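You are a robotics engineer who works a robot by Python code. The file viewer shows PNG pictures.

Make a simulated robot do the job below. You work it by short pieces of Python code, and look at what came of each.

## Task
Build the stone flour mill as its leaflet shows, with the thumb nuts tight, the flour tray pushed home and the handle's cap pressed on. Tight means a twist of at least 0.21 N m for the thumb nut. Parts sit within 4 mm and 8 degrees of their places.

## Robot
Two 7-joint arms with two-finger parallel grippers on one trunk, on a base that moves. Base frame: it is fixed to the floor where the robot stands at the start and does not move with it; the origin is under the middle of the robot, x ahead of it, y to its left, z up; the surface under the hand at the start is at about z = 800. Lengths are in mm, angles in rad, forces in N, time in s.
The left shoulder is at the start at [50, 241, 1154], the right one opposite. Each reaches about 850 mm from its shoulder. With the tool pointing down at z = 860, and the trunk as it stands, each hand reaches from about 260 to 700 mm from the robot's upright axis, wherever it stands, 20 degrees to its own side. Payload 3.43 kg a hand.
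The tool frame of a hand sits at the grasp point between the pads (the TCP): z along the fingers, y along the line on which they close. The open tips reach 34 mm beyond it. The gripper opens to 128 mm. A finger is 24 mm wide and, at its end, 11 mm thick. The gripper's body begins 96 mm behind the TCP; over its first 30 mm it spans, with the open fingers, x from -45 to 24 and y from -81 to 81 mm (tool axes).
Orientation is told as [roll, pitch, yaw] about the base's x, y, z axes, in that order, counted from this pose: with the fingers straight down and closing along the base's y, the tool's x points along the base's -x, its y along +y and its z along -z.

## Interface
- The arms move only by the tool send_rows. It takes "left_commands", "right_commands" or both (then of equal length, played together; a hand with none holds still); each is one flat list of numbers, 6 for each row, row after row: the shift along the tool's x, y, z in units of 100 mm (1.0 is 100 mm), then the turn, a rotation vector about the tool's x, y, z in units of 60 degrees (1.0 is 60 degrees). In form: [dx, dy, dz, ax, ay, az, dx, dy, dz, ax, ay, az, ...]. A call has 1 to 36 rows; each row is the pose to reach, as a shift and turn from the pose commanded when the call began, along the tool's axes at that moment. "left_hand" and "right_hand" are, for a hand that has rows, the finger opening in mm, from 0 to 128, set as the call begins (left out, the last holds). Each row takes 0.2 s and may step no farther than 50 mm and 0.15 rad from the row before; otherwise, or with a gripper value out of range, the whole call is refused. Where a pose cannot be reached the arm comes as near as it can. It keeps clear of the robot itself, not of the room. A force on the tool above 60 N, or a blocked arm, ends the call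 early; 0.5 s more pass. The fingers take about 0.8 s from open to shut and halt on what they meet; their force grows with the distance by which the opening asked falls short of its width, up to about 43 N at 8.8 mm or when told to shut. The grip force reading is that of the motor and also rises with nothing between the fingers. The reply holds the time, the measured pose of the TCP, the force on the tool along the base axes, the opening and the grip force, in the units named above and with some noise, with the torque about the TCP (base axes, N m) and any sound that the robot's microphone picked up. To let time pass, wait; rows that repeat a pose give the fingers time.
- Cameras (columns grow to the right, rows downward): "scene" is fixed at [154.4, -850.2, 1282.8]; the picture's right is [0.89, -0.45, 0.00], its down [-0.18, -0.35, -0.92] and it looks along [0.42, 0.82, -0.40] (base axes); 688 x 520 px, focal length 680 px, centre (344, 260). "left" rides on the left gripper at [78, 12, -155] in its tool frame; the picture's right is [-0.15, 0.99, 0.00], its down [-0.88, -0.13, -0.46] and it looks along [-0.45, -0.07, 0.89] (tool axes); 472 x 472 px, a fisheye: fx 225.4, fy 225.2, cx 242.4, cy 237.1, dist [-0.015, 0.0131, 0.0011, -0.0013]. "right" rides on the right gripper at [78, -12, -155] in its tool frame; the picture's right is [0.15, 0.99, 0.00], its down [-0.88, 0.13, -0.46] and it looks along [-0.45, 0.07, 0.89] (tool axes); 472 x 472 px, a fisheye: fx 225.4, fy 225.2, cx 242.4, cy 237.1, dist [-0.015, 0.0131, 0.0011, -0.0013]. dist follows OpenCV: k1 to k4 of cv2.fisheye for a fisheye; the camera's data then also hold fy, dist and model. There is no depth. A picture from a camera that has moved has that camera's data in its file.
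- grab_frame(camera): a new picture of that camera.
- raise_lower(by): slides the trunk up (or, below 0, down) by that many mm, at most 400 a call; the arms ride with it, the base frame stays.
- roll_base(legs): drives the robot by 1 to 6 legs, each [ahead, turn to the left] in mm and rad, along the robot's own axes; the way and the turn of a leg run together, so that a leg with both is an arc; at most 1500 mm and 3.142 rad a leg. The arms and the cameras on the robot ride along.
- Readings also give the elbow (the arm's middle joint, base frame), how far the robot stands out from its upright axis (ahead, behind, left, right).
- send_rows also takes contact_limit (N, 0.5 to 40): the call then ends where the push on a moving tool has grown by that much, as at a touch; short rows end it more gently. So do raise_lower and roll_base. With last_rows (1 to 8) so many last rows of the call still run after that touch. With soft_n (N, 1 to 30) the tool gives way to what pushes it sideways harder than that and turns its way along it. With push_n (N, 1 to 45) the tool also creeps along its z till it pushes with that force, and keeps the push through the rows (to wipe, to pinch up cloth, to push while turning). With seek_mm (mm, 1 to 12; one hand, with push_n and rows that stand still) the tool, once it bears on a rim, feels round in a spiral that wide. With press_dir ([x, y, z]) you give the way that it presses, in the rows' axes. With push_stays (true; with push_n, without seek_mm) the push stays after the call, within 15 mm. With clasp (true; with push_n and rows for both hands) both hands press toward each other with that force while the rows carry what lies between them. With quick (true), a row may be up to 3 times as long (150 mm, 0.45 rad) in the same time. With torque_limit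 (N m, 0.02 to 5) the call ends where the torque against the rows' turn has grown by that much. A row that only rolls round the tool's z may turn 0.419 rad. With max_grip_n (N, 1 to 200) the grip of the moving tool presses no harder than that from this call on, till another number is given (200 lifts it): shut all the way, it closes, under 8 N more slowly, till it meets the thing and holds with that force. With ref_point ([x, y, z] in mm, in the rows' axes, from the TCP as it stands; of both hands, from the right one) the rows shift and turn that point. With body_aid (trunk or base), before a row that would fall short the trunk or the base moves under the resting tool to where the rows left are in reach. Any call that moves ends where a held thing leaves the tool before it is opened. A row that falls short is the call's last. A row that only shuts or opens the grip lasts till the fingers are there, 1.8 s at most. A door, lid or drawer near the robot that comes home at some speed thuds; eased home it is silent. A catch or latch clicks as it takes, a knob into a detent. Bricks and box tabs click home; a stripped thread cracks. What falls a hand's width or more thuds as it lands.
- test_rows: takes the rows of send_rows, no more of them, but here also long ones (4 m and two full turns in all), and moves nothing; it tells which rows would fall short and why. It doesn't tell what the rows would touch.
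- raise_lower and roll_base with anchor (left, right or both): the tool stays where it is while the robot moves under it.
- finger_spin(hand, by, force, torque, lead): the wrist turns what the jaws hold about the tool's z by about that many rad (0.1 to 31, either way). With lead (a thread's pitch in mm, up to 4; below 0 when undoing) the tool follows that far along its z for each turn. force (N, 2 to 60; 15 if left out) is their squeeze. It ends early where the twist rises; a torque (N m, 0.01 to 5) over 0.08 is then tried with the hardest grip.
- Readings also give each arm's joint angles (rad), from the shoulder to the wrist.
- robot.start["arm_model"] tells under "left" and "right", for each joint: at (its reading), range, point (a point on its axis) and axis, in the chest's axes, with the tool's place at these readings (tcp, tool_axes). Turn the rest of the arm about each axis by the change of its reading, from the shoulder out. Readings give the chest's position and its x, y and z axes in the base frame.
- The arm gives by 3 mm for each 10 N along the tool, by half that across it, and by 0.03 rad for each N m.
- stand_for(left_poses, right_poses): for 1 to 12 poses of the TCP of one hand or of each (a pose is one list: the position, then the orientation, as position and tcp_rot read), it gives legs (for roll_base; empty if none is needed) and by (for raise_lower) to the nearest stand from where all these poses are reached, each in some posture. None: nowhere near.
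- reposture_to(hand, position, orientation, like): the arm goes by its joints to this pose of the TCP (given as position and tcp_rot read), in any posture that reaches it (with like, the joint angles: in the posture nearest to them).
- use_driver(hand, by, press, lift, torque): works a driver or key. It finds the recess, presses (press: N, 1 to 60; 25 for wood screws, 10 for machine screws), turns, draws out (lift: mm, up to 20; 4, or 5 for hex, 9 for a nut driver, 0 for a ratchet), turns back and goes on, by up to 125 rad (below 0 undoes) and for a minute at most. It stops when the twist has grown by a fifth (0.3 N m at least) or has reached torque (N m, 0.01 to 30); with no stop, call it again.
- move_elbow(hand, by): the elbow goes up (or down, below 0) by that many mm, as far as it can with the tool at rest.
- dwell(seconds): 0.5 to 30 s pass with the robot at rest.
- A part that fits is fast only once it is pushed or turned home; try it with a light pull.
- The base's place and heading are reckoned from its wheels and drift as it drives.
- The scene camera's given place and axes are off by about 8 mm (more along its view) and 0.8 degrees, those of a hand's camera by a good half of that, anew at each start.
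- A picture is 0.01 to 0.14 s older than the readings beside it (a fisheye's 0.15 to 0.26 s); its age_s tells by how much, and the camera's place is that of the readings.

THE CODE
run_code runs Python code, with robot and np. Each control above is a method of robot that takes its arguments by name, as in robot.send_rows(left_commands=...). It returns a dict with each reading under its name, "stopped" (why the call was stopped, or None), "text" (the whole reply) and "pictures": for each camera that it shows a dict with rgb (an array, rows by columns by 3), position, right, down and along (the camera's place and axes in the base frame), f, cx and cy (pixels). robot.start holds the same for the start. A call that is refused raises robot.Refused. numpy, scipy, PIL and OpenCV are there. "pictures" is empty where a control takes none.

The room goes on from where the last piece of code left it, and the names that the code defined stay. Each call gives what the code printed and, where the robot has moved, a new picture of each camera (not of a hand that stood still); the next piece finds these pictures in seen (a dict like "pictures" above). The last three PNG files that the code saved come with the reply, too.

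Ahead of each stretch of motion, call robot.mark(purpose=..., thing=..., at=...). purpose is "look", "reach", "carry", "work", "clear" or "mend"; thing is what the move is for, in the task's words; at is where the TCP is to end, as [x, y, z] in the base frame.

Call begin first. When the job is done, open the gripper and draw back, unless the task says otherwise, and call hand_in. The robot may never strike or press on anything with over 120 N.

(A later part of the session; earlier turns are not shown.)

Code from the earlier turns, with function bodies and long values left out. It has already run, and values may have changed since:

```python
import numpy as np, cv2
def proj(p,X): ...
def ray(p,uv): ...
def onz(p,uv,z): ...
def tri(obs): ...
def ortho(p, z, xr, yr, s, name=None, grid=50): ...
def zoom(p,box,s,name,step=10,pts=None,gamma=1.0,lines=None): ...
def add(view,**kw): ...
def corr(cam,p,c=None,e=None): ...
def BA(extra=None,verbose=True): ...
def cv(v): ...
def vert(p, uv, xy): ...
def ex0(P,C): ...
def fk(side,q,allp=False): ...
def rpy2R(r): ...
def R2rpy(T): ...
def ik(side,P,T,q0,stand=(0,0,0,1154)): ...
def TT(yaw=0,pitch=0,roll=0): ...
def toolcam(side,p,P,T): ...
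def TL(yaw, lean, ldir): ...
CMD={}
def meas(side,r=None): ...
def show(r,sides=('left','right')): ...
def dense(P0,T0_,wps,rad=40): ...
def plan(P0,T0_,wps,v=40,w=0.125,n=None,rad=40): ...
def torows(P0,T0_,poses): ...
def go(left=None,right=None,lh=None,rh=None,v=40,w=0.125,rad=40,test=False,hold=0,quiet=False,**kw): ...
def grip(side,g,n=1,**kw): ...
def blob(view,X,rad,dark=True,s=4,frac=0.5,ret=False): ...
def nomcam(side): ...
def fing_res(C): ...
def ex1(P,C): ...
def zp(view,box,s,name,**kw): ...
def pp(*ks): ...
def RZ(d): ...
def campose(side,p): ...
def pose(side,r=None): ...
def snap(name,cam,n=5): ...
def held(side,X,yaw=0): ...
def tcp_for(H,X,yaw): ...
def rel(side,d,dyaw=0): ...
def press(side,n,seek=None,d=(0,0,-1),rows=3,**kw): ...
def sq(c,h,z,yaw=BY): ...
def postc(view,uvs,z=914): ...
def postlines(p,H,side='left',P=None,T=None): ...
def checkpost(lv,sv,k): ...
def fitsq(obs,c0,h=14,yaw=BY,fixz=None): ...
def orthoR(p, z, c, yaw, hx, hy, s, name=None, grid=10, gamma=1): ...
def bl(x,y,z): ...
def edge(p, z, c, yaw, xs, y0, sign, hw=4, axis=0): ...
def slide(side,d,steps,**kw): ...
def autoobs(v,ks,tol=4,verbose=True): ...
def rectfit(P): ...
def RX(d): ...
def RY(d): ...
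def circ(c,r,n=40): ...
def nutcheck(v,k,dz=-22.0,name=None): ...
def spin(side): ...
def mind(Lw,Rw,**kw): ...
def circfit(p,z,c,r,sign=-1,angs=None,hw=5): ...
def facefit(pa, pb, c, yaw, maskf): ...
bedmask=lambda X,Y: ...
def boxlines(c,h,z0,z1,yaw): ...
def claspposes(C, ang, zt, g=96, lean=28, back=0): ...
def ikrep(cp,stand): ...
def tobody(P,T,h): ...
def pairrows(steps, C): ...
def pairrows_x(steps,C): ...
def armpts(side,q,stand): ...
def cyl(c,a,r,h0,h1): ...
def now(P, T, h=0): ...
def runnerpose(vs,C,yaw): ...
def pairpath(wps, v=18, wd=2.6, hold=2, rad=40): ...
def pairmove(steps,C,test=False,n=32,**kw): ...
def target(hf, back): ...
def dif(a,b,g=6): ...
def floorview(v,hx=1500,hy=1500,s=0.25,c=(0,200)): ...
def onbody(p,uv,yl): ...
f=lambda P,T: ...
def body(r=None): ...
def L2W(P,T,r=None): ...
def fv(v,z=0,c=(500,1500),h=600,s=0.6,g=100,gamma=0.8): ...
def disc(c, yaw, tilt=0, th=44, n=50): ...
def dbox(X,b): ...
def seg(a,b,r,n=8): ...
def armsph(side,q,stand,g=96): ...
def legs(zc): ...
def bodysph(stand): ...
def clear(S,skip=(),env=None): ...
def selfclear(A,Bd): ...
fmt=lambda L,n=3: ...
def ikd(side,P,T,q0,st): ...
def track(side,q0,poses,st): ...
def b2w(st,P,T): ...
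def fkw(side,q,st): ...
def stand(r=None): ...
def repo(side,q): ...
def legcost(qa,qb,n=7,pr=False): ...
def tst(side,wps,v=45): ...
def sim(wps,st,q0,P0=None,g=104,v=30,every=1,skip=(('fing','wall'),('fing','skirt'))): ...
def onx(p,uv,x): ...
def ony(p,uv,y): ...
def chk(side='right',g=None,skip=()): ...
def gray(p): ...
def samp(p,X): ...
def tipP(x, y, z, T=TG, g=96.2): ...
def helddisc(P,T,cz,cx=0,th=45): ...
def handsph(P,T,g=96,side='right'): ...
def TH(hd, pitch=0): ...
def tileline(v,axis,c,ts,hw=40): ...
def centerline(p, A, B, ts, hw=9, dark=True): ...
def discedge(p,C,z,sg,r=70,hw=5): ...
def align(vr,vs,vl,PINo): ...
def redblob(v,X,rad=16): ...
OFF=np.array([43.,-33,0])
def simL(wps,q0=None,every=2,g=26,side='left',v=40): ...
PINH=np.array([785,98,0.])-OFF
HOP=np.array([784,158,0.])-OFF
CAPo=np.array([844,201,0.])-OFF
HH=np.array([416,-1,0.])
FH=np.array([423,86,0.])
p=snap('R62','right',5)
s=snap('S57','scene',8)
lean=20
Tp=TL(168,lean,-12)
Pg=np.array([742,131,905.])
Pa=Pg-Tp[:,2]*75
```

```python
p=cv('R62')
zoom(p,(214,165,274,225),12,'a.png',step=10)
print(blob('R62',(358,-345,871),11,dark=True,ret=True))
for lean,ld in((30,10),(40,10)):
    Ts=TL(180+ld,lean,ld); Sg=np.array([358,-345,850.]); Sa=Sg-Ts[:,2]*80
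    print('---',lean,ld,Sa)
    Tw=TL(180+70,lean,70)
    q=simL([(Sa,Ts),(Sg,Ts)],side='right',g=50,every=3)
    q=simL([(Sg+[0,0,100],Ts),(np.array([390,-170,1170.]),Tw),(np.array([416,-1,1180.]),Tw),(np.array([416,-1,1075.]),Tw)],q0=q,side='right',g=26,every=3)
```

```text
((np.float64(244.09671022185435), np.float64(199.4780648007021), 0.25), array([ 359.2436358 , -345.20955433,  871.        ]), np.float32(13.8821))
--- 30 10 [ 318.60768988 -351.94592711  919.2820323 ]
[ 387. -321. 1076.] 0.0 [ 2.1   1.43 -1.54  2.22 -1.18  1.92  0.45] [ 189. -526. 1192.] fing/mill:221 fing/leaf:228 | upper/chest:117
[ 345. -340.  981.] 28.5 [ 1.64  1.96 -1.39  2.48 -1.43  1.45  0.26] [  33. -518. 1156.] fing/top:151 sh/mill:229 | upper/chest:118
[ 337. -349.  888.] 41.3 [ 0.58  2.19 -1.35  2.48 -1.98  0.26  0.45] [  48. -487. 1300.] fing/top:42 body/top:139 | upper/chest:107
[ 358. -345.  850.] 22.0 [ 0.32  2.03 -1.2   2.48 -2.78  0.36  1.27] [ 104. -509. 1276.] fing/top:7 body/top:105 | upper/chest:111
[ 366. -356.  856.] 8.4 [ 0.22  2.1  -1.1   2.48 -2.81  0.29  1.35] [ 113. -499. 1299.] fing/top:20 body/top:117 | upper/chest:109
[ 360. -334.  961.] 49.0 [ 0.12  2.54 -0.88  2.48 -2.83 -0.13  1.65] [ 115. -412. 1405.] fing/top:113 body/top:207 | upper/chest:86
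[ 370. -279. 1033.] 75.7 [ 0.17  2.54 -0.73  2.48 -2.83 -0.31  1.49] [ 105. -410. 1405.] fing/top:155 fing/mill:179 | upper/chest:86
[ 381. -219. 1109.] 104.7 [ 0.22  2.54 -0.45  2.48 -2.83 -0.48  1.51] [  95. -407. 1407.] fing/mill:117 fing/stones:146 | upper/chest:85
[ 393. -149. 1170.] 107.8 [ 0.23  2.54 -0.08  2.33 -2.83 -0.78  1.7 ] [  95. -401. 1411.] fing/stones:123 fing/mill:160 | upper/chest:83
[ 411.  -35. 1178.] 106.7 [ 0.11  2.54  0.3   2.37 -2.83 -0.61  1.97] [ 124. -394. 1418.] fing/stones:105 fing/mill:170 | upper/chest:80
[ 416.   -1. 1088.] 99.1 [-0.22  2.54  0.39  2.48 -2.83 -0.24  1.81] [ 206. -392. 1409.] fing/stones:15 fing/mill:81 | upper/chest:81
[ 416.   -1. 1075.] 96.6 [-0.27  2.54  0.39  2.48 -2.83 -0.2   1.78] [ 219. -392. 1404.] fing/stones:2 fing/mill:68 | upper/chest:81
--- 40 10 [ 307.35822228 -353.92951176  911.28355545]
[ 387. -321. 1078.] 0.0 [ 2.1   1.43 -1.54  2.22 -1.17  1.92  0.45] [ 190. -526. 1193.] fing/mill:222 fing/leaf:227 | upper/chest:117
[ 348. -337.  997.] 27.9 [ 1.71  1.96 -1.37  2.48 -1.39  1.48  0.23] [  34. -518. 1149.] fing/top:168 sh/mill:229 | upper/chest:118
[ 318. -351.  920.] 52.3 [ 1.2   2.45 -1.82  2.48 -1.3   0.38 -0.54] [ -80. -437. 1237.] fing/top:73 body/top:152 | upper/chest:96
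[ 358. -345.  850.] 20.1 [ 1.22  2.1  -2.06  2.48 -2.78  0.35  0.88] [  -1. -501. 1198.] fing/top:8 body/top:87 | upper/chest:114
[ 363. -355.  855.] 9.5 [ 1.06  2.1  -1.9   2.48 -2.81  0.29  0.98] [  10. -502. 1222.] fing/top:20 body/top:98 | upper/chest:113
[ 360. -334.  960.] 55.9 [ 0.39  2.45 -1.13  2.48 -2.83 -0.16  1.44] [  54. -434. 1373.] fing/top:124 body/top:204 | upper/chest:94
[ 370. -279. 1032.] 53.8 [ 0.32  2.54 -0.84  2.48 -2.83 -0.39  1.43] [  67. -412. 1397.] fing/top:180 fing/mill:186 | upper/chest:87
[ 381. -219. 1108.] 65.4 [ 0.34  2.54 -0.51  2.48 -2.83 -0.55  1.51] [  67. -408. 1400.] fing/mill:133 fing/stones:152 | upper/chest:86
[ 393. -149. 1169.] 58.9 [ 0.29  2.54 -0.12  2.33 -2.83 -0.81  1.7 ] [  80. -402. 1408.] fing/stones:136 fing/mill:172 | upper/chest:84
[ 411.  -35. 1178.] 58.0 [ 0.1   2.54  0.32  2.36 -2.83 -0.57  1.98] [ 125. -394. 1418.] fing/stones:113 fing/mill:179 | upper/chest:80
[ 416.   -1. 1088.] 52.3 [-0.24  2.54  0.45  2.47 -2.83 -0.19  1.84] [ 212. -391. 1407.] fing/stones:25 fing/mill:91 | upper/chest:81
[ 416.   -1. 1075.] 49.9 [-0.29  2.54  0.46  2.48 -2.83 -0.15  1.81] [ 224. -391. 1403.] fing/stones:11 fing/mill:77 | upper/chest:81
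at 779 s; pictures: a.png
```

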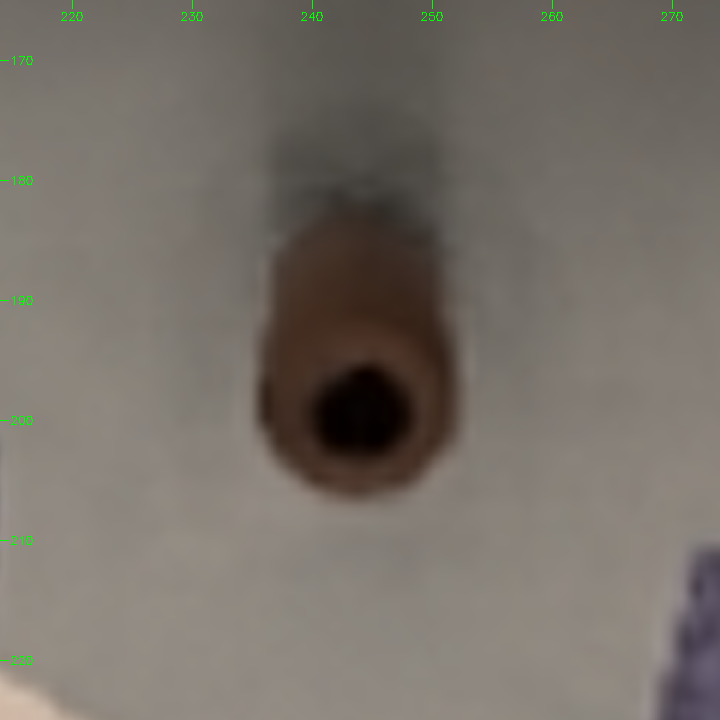

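```python
for lean,ld,ld2 in((0,25,60),(20,70,90),(30,80,90)):
    Ts=TL(180+ld,lean,ld); Sg=np.array([359,-345,853.]); Sa=Sg-Ts[:,2]*80
    print('---',lean,ld,Sa)
    Tw=TL(180+ld2,lean,ld2)
    q=simL([(Sa,Ts),(Sg,Ts)],side='right',g=50,every=3)
    q=simL([(Sg+[0,0,100],Ts),(np.array([400,-170,1170.]),Tw),(np.array([416,-1,1180.]),Tw),(np.array([416,-1,1075.]),Tw)],q0=q,side='right',g=26,every=3)
```

```text
--- 0 25 [ 359. -345.  933.]
[ 389. -321. 1075.] 0.0 [ 2.09  1.39 -1.55  2.19 -1.17  1.94  0.43] [ 199. -524. 1196.] fing/mill:221 fing/leaf:224 | upper/chest:117
[ 367. -339.  971.] 0.0 [ 1.92  1.61 -1.72  2.37 -1.43  1.72  0.34] [ 143. -533. 1159.] fing/top:138 cam/leaf:187 | upper/chest:120
[ 359. -345.  866.] 0.0 [ 1.71  1.65 -1.95  2.38 -1.75  1.42  0.32] [ 130. -533. 1151.] fing/top:33 body/top:162 | upper/chest:120
[ 359. -345.  853.] 0.0 [ 1.69  1.64 -1.98  2.36 -1.78  1.38  0.32] [ 133. -533. 1151.] fing/top:20 body/top:149 | upper/chest:120
[ 359. -345.  868.] 0.0 [ 1.72  1.65 -1.94  2.38 -1.74  1.43  0.32] [ 129. -533. 1151.] fing/top:35 body/top:164 | upper/chest:120
[ 363. -327.  975.] 0.0 [ 1.93  1.58 -1.71  2.39 -1.41  1.72  0.34] [ 150. -533. 1162.] fing/top:142 cam/leaf:195 | upper/chest:120
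[ 380. -255. 1064.] 0.0 [ 2.08  1.24 -1.57  2.29 -1.11  1.82  0.37] [ 239. -508. 1218.] fing/mill:168 fing/stones:208 | upper/chest:113
[ 397. -183. 1152.] 0.0 [ 2.19  0.89 -1.46  2.04 -0.93  1.89  0.29] [ 304. -449. 1283.] fing/stones:168 fing/mill:179 | upper/chest:99
[ 409.  -73. 1176.] 0.0 [ 2.21  0.52 -1.46  1.83 -0.91  1.81  0.39] [ 354. -357. 1328.] fing/stones:121 fing/mill:182 | upper/chest:79
[ 416.   -1. 1121.] 0.0 [ 2.14  0.32 -1.53  1.79 -1.    1.65  0.47] [ 385. -298. 1321.] fing/stones:62 fing/mill:128 | upper/chest:66
[ 416.   -1. 1075.] 0.0 [ 2.07  0.33 -1.59  1.88 -1.07  1.56  0.51] [ 394. -301. 1303.] fing/stones:16 fing/mill:82 | upper/chest:68
--- 20 70 [ 349.64177772 -370.71150439  928.17540966]
[ 390. -322. 1081.] 0.0 [ 2.1   1.4  -1.54  2.18 -1.16  1.94  0.38] [ 196. -524. 1196.] fing/leaf:223 fing/mill:224 | upper/chest:117
[ 373. -342. 1016.] 0.0 [ 2.02  1.7  -1.63  2.31 -1.29  1.74 -0.13] [ 117. -533. 1150.] fing/top:181 body/leaf:215 | upper/chest:120
[ 356. -363.  951.] 0.0 [ 1.96  1.95 -1.8   2.3  -1.37  1.54 -0.72] [  48. -519. 1119.] fing/top:116 body/leaf:216 | upper/chest:118
[ 357. -349.  865.] 0.0 [ 1.88  1.94 -2.08  2.27 -1.53  1.24 -0.89] [  46. -519. 1121.] fing/top:31 body/top:144 | upper/chest:118
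[ 359. -345.  853.] 0.0 [ 1.86  1.92 -2.13  2.27 -1.56  1.19 -0.88] [  52. -521. 1124.] fing/top:19 body/top:132 | upper/chest:119
[ 359. -345.  868.] 0.0 [ 1.88  1.93 -2.08  2.28 -1.53  1.25 -0.87] [  49. -520. 1122.] fing/top:34 body/top:147 | upper/chest:119
[ 363. -326.  976.] 0.0 [ 2.02  1.86 -1.79  2.33 -1.28  1.55 -0.73] [  74. -526. 1125.] fing/top:142 body/leaf:207 | upper/chest:120
[ 380. -255. 1065.] 0.0 [ 2.15  1.52 -1.66  2.28 -1.03  1.62 -0.52] [ 166. -531. 1178.] fing/mill:169 fing/stones:208 | upper/chest:119
[ 397. -182. 1152.] 0.0 [ 2.25  1.14 -1.56  2.08 -0.83  1.64 -0.44] [ 248. -495. 1251.] fing/stones:170 fing/mill:182 | upper/chest:109
[ 409.  -73. 1176.] 0.0 [ 2.26  0.78 -1.55  1.96 -0.81  1.49 -0.28] [ 313. -424. 1309.] fing/stones:124 fing/mill:182 | upper/chest:94
[ 416.   -1. 1121.] 0.0 [ 2.19  0.58 -1.62  1.98 -0.93  1.28 -0.16] [ 353. -374. 1314.] fing/stones:61 fing/mill:127 | upper/chest:83
[ 416.   -1. 1075.] 0.0 [ 2.13  0.6  -1.69  2.07 -1.03  1.19 -0.13] [ 361. -377. 1298.] fing/stones:15 fing/mill:81 | upper/chest:84
--- 30 80 [ 352.05407289 -384.39231012  922.2820323 ]
[ 390. -322. 1082.] 0.0 [ 2.1   1.4  -1.54  2.17 -1.16  1.94  0.38] [ 195. -524. 1196.] fing/leaf:222 fing/mill:224 | upper/chest:117
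[ 377. -344. 1024.] 0.0 [ 2.03  1.71 -1.62  2.27 -1.25  1.73 -0.18] [ 113. -533. 1148.] fing/top:188 body/leaf:214 | upper/chest:120
[ 362. -368.  965.] 0.0 [ 1.99  1.95 -1.8   2.21 -1.27  1.57 -0.82] [  49. -519. 1116.] fing/top:129 body/leaf:209 | upper/chest:118
[ 355. -369.  896.] 0.0 [ 1.97  1.99 -2.05  2.1  -1.26  1.39 -1.28] [  35. -514. 1108.] fing/top:63 body/top:161 | upper/chest:117
[ 359. -345.  853.] 0.0 [ 1.94  1.94 -2.2   2.12 -1.33  1.21 -1.27] [  49. -519. 1114.] fing/top:20 body/top:119 | upper/chest:118
[ 359. -345.  868.] 0.0 [ 1.95  1.95 -2.15  2.14 -1.31  1.26 -1.25] [  46. -518. 1112.] fing/top:36 body/top:134 | upper/chest:118
[ 363. -326.  976.] 0.0 [ 2.05  1.91 -1.87  2.22 -1.14  1.53 -1.03] [  62. -522. 1115.] fing/top:143 body/leaf:202 | upper/chest:118
[ 380. -255. 1065.] 0.0 [ 2.17  1.62 -1.73  2.24 -0.94  1.55 -0.74] [ 141. -533. 1160.] fing/mill:168 body/leaf:201 | upper/chest:120
[ 397. -182. 1152.] 0.0 [ 2.27  1.26 -1.64  2.1  -0.77  1.53 -0.56] [ 221. -511. 1231.] fing/stones:169 fing/mill:183 | upper/chest:113
[ 409.  -73. 1176.] 0.0 [ 2.28  0.91 -1.62  2.03 -0.75  1.33 -0.37] [ 290. -453. 1293.] fing/stones:123 fing/mill:183 | upper/chest:100
[ 416.   -1. 1121.] 0.0 [ 2.21  0.71 -1.7   2.07 -0.89  1.09 -0.25] [ 333. -407. 1305.] fing/stones:62 fing/mill:128 | upper/chest:90
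[ 416.   -1. 1075.] 0.0 [ 2.15  0.72 -1.77  2.15 -0.99  0.99 -0.23] [ 341. -410. 1290.] fing/stones:16 fing/mill:82 | upper/chest:91
at 779 s; pictures: none, as the robot has not moved
```

```python
lean=18
Tp=TL(168,lean,-12)
Pg=np.array([742,131,905.]); Pa=Pg-Tp[:,2]*70
Ts=TT(205); Sa=np.array([359,-345,920.])
go(left=[(Pa,Tp)],right=[(Sa,Ts)],test=True)
robot.mark(purpose='reach',thing='handle pin (left hand) and handle sleeve (right hand)',at=[742,131,905])
r=go(left=[(Pa,Tp)],right=[(Sa,Ts)],lh=30,rh=48,hold=2)
p=snap('L61','left',5); zoom(p,(140,100,340,300),5,'a.png',step=20)
p=snap('R63','right',5); zoom(p,(140,100,340,300),5,'b.png',step=20)
s=snap('S58','scene',5)
```

```text
13 rows; every row is in reach
left err [ 1.5 -0.9 -1.6] [ 0.    0.01 -0.07]
right err [ 1.6 -1.2 -0.6] [0.08 0.1  0.07]
t 782.4 stopped: None
left [722.3, 134.6, 970.0] rpy [  0.   18.  167.9] F [0.1, 0.6, -0.7] M [0.01, -0.02, -0.02] gap 30.5 grip 0.0 q [ 1.66  0.34 -1.61  1.12 -1.66  1.34  0.58]
right [360.6, -346.2, 919.4] rpy [  -0.1   -0.1 -154.9] F [0.4, -1.2, 0.2] M [0.02, 0.04, -0.03] gap 48.1 grip 0.1 q [ 1.74  1.66 -1.75  2.4  -1.59  1.58  0.3 ]
  > left joints allow a turn about the tool's z of: [3.491, -2.443]
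  > right joints allow a turn about the tool's z of: [2.618, -3.316]
  > stops so far: 1
at 782 s; pictures: scene, right, left, a.png, b.png
```

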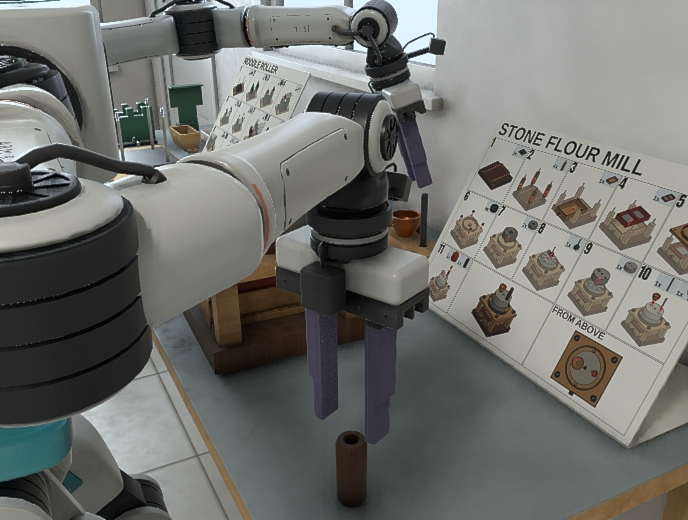

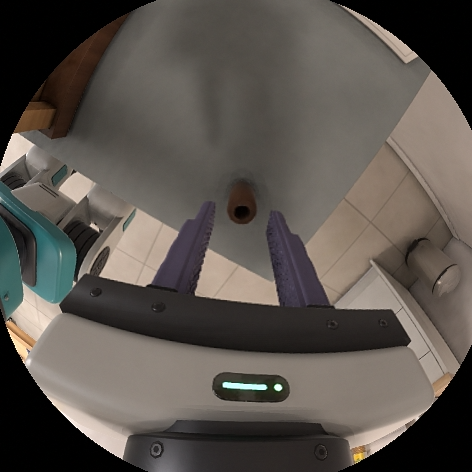

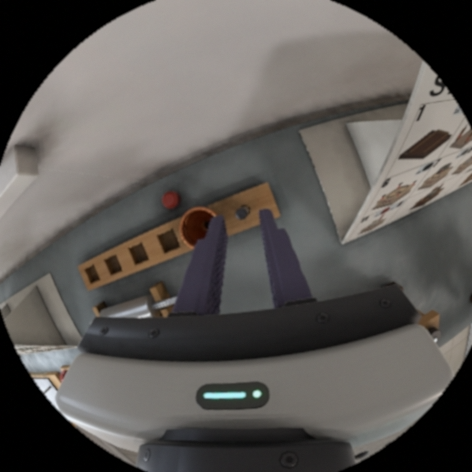

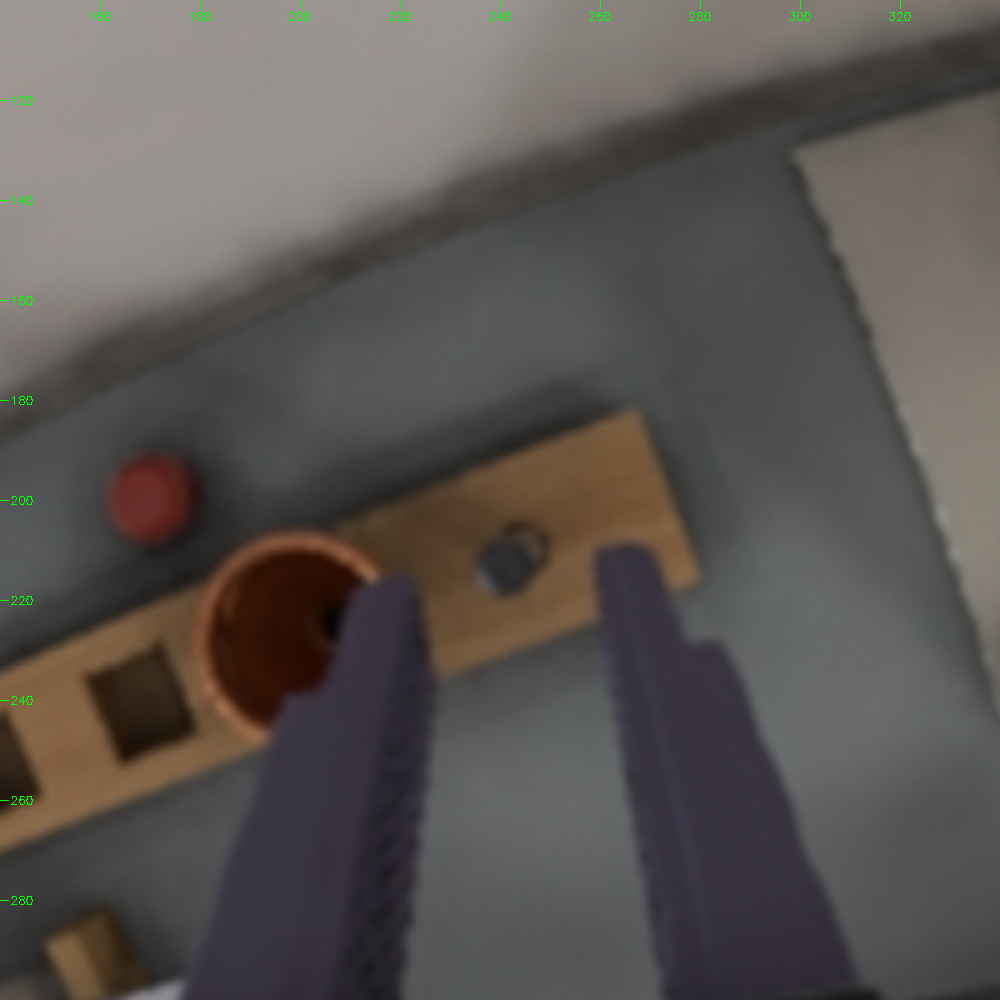

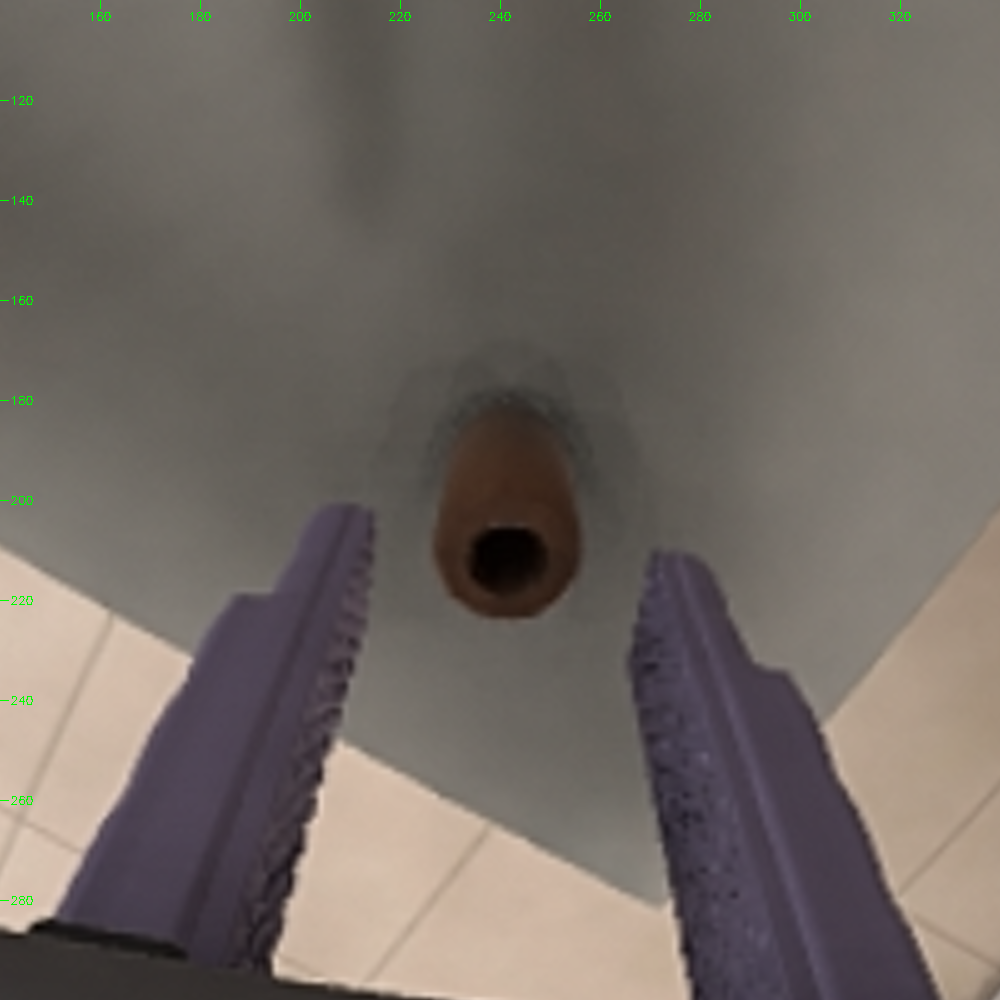

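```python
p=cv('L61'); print(p['position'])
zoom(p,(226,196,260,230),25,'a.png',step=5)
print('pin top',onz(p,(241.3,213.2),918),'rack hole',onz(p,(244.5,209.3),822))
print('pin top blob',blob('L61',(742,131,918),9,dark=True,ret=True))
print('cap',onz(p,redblob('L61',(801,234,815)),815))
print('hopper',circfit(p,863,(741,191),28,sign=-1,angs=np.arange(-20,150,10),hw=4))
p0=cv('L60'); zoom(p0,(155,170,195,250),12,'b.png',step=10)
q=cv('R63')
b1=blob('R63',(359,-345,871),10,dark=True,ret=True); b0=blob('R62',(359,-345,871),10,dark=True,ret=True)
print(b1,b0,tri([(q,b1[0][:2]),(cv('R62'),b0[0][:2])]))
s=cv('S58'); zoom(s,(380,150,450,260),9,'c.png',step=10)
print(centerline(s,np.array([742,131,0.])+OFF,None,[835,850,870,890,910],hw=12))
```

```text
[ 748.0488035   117.62404916 1142.19750356]
pin top [741.40517916 132.04407074 918.        ] rack hole [742.19894067 132.01371997 822.        ]
pin top blob ((np.float64(242.34898345587754), np.float64(211.42607514930532), 0.25), array([742.704456  , 130.44587757, 918.        ]), np.float32(12.013763))
cap [796.3574642  231.75629168 815.        ]
hopper (array([740.  , 192.52,  28.49]), np.float64(0.06))
((np.float64(241.2624213220189), np.float64(211.7616532596778), 0.25), array([ 360.2569963 , -346.00541674,  871.        ]), np.float32(13.9222355)) ((np.float64(244.09888555969715), np.float64(199.47731878684695), 0.25), array([ 359.2468942 , -345.21189089,  871.        ]), np.float32(13.816734)) (array([ 356.63464112, -347.66956743,  860.28907848]), [array([-0.5, -0.1]), array([0.3, 0.1])])
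(array([ 0.83201863, -0.55474769,  0.        ]), [(np.float64(0.74), np.float64(10.8)), (np.float64(1.54), np.float64(9.9)), (np.float64(0.93), np.float64(10.2)), (np.float64(0.89), np.float64(11.3)), (np.float64(0.55), np.float64(11.5))])
at 782 s; pictures: a.png, b.png, c.png
```

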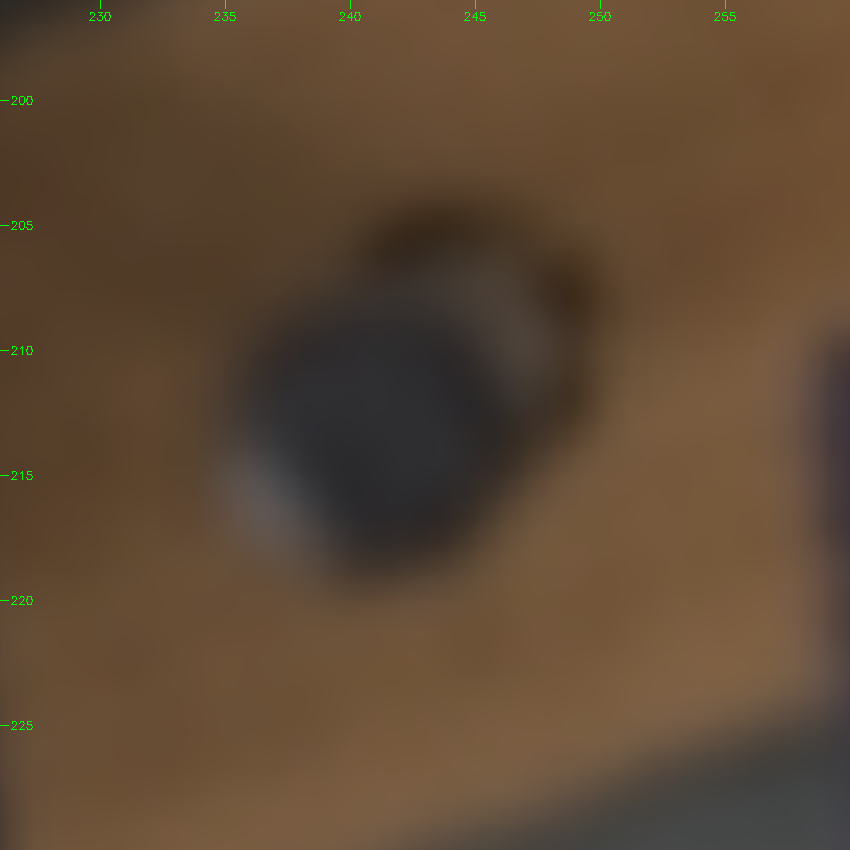

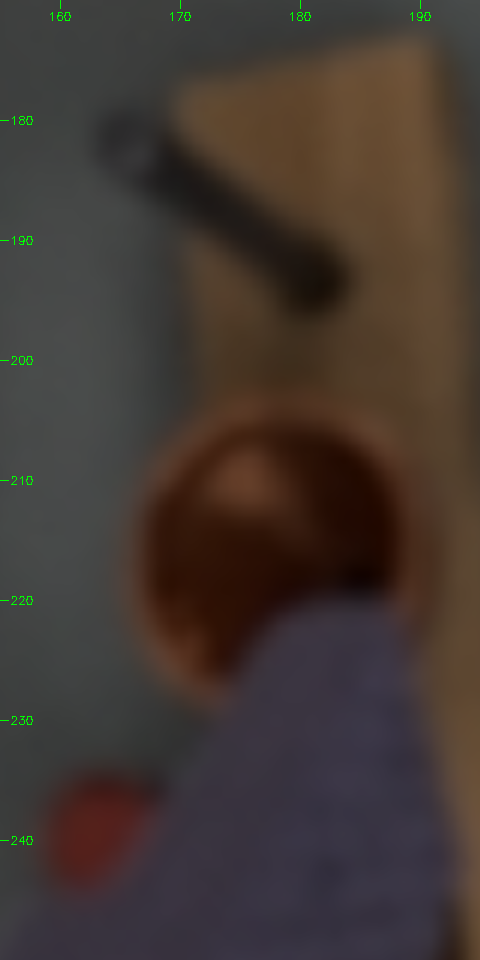

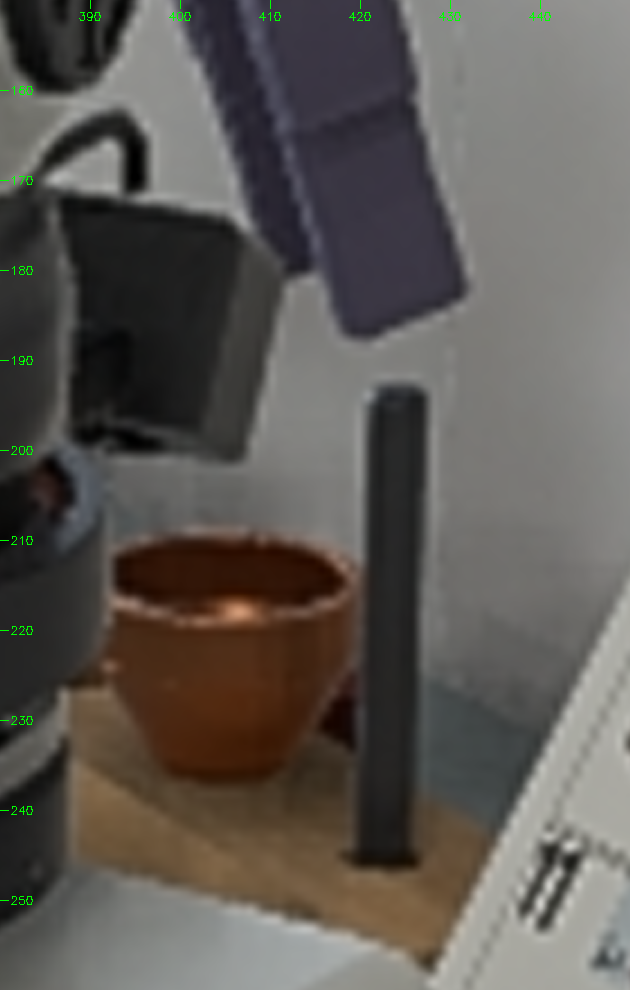

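```python
el=pose('left')[0]-CMD['left'][0]; er=pose('right')[0]-CMD['right'][0]; print(el,er)
Pg=np.array([741.7,132.1,904.])-el*0.8; Sg=np.array([360.2,-346,858.])-er*0.8
r=go(left=[(Pg,Tp)],right=[(Sg,Ts)],v=25,hold=2)
p=snap('L62','left',3); zoom(p,(180,170,300,300),7,'a.png',step=10)
p=snap('R64','right',3); zoom(p,(180,170,300,300),7,'b.png',step=10)
```

```text
[ 1.81902938 -0.59558138 -1.13448045] [ 1.45846038 -1.01641991 -0.25399984]
left err [ 2.3  0.1 -0.6] [-0.05 -0.22 -0.07]
right err [ 0.5 -1.1 -1.2] [0.08 0.1  0.07]
t 783.7 stopped: None
left [742.5, 132.7, 904.3] rpy [  0.   18.2 167.9] F [0.0, 0.2, -1.2] M [0.01, 0.02, -0.01] gap 30.5 grip 0.0 q [ 1.54  0.27 -1.64  0.98 -1.71  1.22  0.52]
right [359.5, -346.3, 857.0] rpy [  -0.1   -0.1 -154.9] F [0.1, -1.0, 0.6] M [-0.03, 0.01, 0.0] gap 48.1 grip 0.1 q [ 1.59  1.63 -1.86  2.37 -1.77  1.38  0.32]
  > left joints allow a turn about the tool's z of: [3.491, -2.443]
  > right joints allow a turn about the tool's z of: [2.618, -3.316]
  > stops so far: 1
at 784 s; pictures: scene, right, left, a.png, b.png
```

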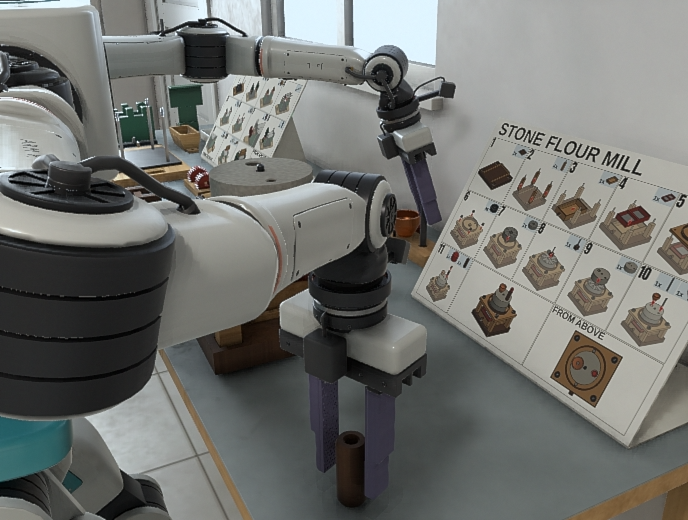

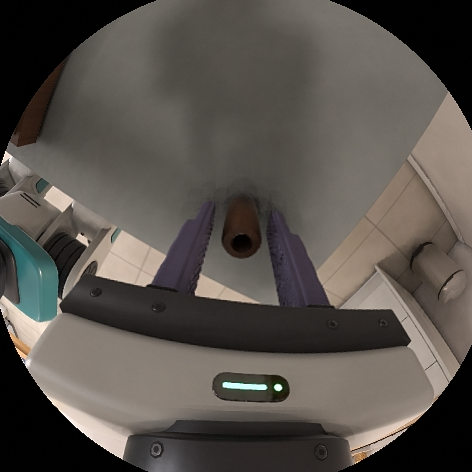

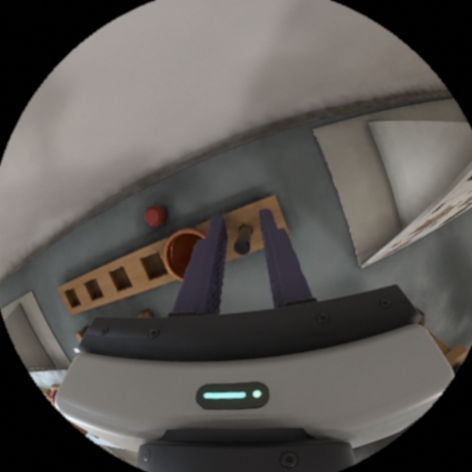

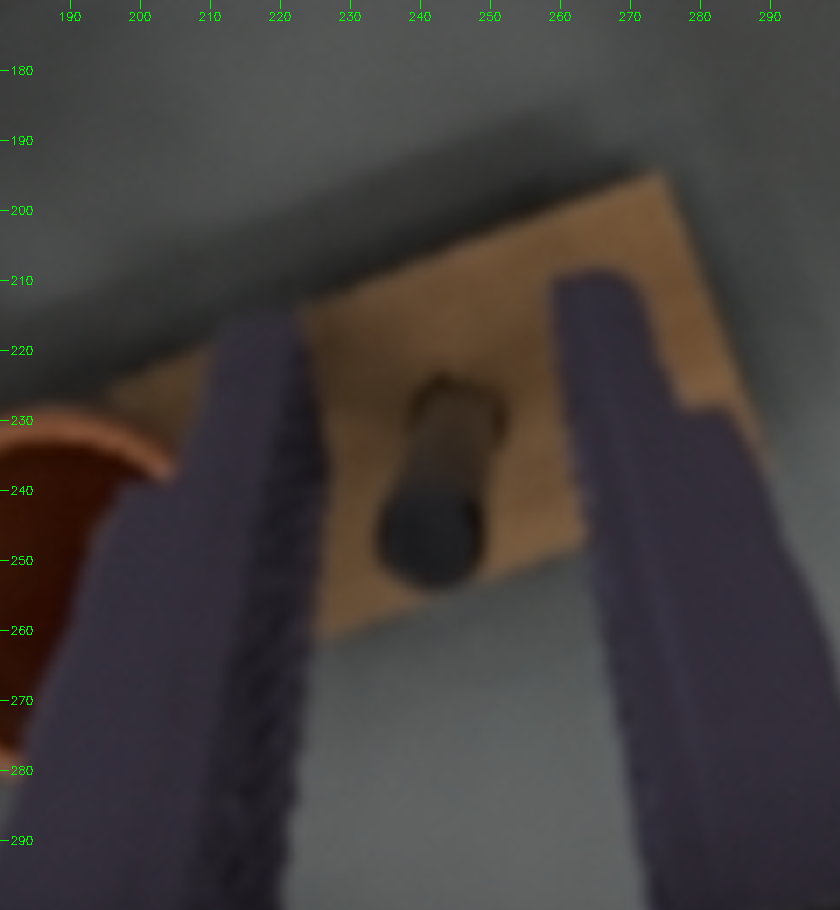

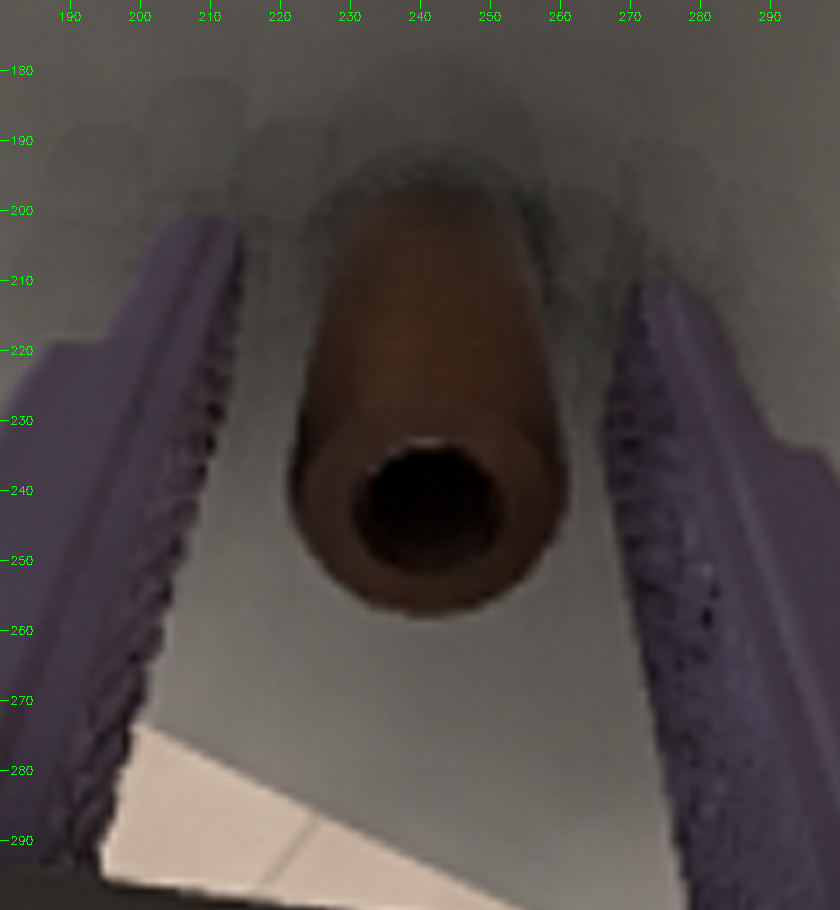

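```python
p=cv('L62'); q=cv('R64')
pt,res=tri([(cv('L61'),(241.3,213.4)),(p,(241.5,246.5)),(cv('L60'),(165.8,182.3))]); print('pin top',pt,res)
print(onz(p,(241.5,246.5),918),onz(p,(245.3,230),822))
b=blob('R64',(360,-346,871),10,dark=True,ret=True); print(b, tri([(q,b[0][:2]),(cv('R63'),b1[0][:2])]))
print('cap',tri([(cv('L61'),redblob('L61',(797,232,815))),(p,redblob('L62',(797,232,815)))]))
s=snap('S59','scene',5)
robot.mark(purpose='reach',thing='handle pin and handle sleeve',at=[742,132,904])
r=robot.send_rows(left_commands=[0.0]*6,right_commands=[0.0]*6,left_hand=0,right_hand=0,max_grip_n=28); show(r,('left','right'))
p=snap('L63','left',3); zoom(p,(180,170,300,300),7,'a.png',step=10)
p=snap('R65','right',3); zoom(p,(180,170,300,300),7,'b.png',step=10)
```

```text
pin top [740.78520432 133.51044666 914.57138679] [array([-1. ,  0.7]), array([ 0.3, -1.2]), array([ 0.2, -0.4])]
[740.61237517 133.62624351 918.        ] [740.82449998 134.05477521 822.        ]
((np.float64(241.20609036198852), np.float64(242.83832976221038), 0.25), array([ 359.79417575, -345.99630257,  871.        ]), np.float32(14.274444)) (array([ 360.9127158 , -345.43440168,  873.26455159]), [array([0.2, 0. ]), array([-0.1, -0. ])])
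cap (array([793.95440932, 225.73452263, 832.485676  ]), [array([-0.1, -0.1]), array([0.1, 0.1])])
t 785.1 stopped: None
left [742.5, 132.9, 904.3] rpy [  0.   18.2 167.9] F [0.1, 0.4, -0.1] M [0.0, 0.0, 0.01] gap 11.4 grip 27.8 q [ 1.54  0.27 -1.64  0.98 -1.71  1.22  0.52]
right [359.5, -346.4, 857.0] rpy [  -0.1   -0.1 -154.9] F [0.0, -0.8, 0.1] M [-0.03, 0.01, 0.0] gap 28.7 grip 25.2 q [ 1.59  1.64 -1.86  2.37 -1.77  1.38  0.32]
  > left joints allow a turn about the tool's z of: [3.491, -2.443]
  > right joints allow a turn about the tool's z of: [2.618, -3.316]
  > stops so far: 1
at 785 s; pictures: scene, right, left, a.png, b.png
```

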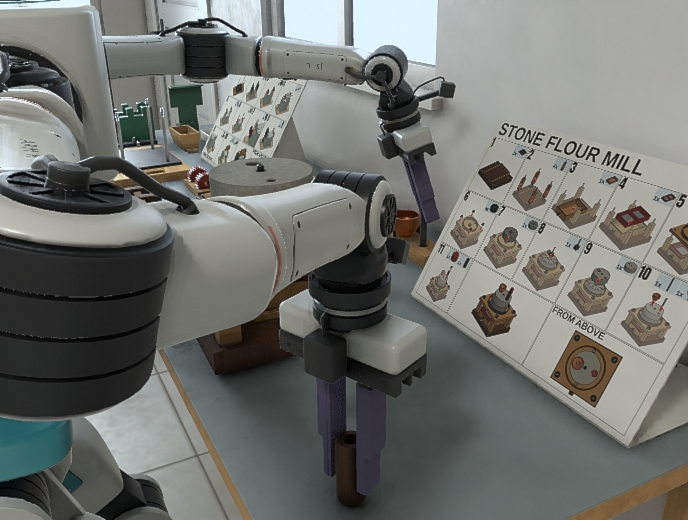

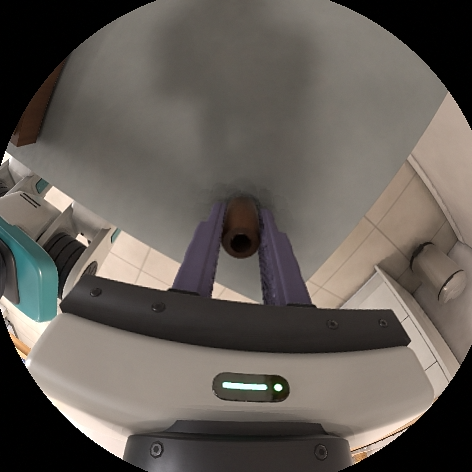

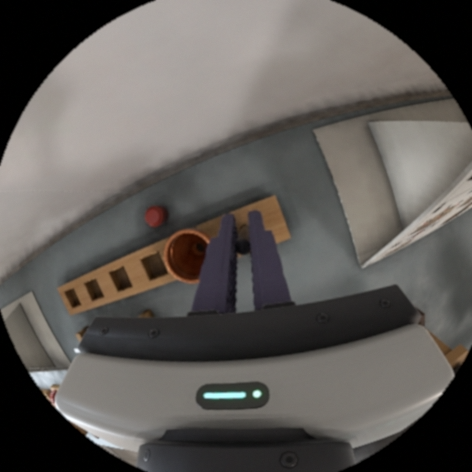

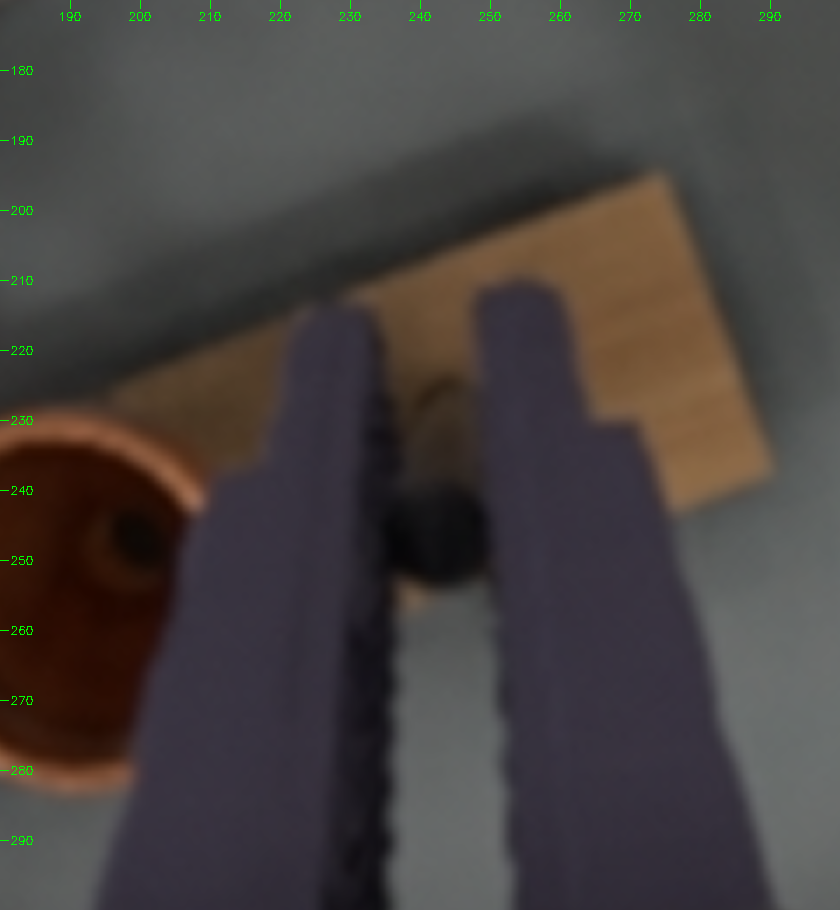

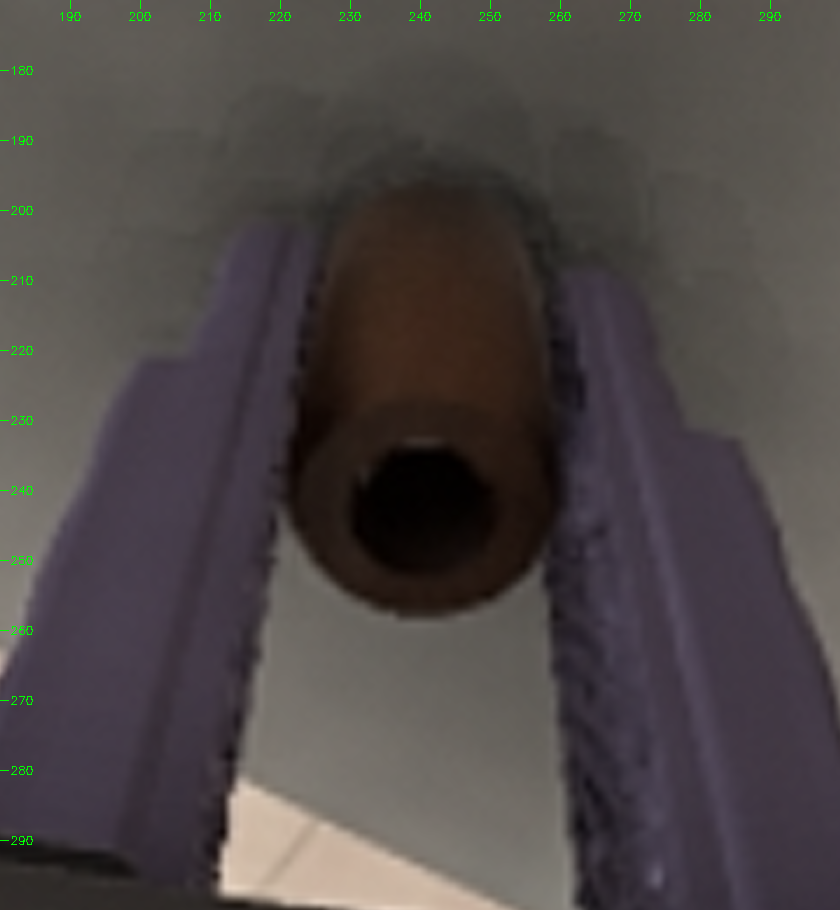

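```python
print('HH from L60',blob('L60',(416,-1,1024.3),11,dark=True,ret=True))
print('FH from L60',blob('L60',(423,86,1024.3),17,dark=True,ret=True))
P0,T0=pose('left')
HP=held('left',(741.2,133.0,800),0); print(HP[0])
Pi,Ti=tcp_for(HP,(416,-1,1024.3+18),-78)
Tc=CMD['left'][1]
Ti=RZ(-78)@Tc
wps=[(CMD['left'][0]+[0,0,60],Tc,20),(np.array([610,105,1140.]),RZ(-35)@Tc,60),(Pi+[25,12,12],RZ(-72)@Tc,20),(Pi,Ti)]
q=simL(wps,g=12)
simL([(Pi-[0,0,55],Ti)],q0=q,g=12)
go(left=wps,test=True)
```

```text
HH from L60 ((np.float64(330.932255494484), np.float64(68.41992744435353), 0.25), array([ 418.57671333,    0.80507848, 1024.3       ]), np.float32(10.74344))
FH from L60 ((np.float64(343.4565898681675), np.float64(108.32769288919474), 0.25), array([ 425.41455802,   89.54245017, 1024.3       ]), np.float32(19.672031))
[-33.15451754  -5.2476467   98.61618763]
[741. 134. 920.] 0.0 [ 1.57  0.27 -1.63  0.99 -1.7   1.25  0.52] [ 428.  327. 1158.] body/leaf:52 cam/wall:59 | upper/chest:71
[725. 129. 985.] 0.0 [ 1.67  0.32 -1.58  1.08 -1.64  1.35  0.49] [ 423.  340. 1190.] body/leaf:59 cam/wall:77 | upper/chest:72
[ 679.  120. 1047.] 0.0 [ 1.76  0.41 -1.52  1.28 -1.55  1.45  0.37] [ 410.  368. 1217.] fing/leaf:92 body/leaf:102 | upper/chest:77
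[ 632.  109. 1108.] 0.0 [ 1.85  0.45 -1.44  1.39 -1.44  1.56  0.24] [ 399.  381. 1241.] fing/leaf:84 fing/mill:138 | upper/chest:79
[ 574.   84. 1143.] 0.0 [ 1.9   0.47 -1.36  1.51 -1.33  1.63  0.15] [ 393.  385. 1255.] fing/leaf:100 fing/stones:110 | upper/chest:79
[ 511.   49. 1151.] 0.0 [ 1.9   0.45 -1.3   1.65 -1.25  1.63  0.1 ] [ 394.  379. 1259.] fing/stones:91 fing/leaf:130 | upper/chest:78
[ 451.   15. 1157.] 0.0 [ 1.91  0.38 -1.24  1.74 -1.17  1.63  0.04] [ 399.  361. 1264.] fing/stones:97 fing/mill:163 | upper/chest:73
[ 416.   -2. 1146.] 0.0 [ 1.89  0.35 -1.22  1.82 -1.14  1.61  0.02] [ 404.  350. 1261.] fing/stones:86 fing/mill:152 | upper/chest:71
[ 416.   -2. 1133.] 0.0 [ 1.87  0.35 -1.24  1.85 -1.17  1.58  0.03] [ 406.  353. 1254.] fing/stones:73 fing/mill:139 | upper/chest:72
[ 416.   -2. 1091.] 0.0 [ 1.8   0.38 -1.29  1.93 -1.24  1.52  0.04] [ 410.  360. 1232.] fing/stones:31 fing/mill:97 | upper/chest:75
15 rows; every row is in reach
at 785 s; pictures: scene
```

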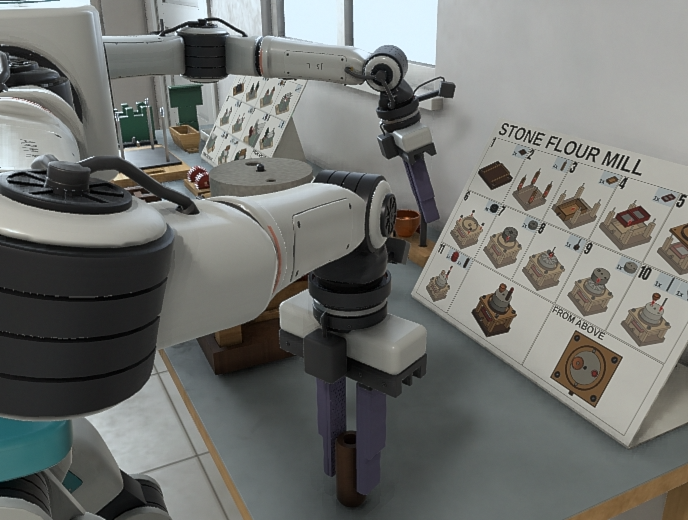

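```python
robot.mark(purpose='carry',thing='handle pin',at=[417,0,1095])
wps=[(CMD['left'][0]+[0,0,65],Tc,20),(np.array([610,105,1140.]),RZ(-38)@Tc,60),(np.array([452,30,1150.]),RZ(-78)@Tc)]
r=go(left=wps,hold=2,v=38)
p=snap('L64','left',5); zoom(p,(180,130,340,290),6,'a.png',step=10)
s=snap('S60','scene',5); zoom(s,(200,60,330,210),7,'b.png',step=10)
```

```text
left err [ 1.7 -0.2 -1.5] [ -2.75  25.86 165.98]
t 788.6 stopped: None
left [453.7, 29.8, 1148.5] rpy [-0.1 17.9 89.9] F [0.6, 0.2, -0.9] M [0.03, 0.02, 0.02] gap 11.4 grip 28.1 q [ 1.89  0.43 -1.25  1.75 -1.13  1.63 -0.13]
  > left joints allow a turn about the tool's z of: [2.967, -4.014]
  > stops so far: 1
at 789 s; pictures: scene, left, a.png, b.png
```

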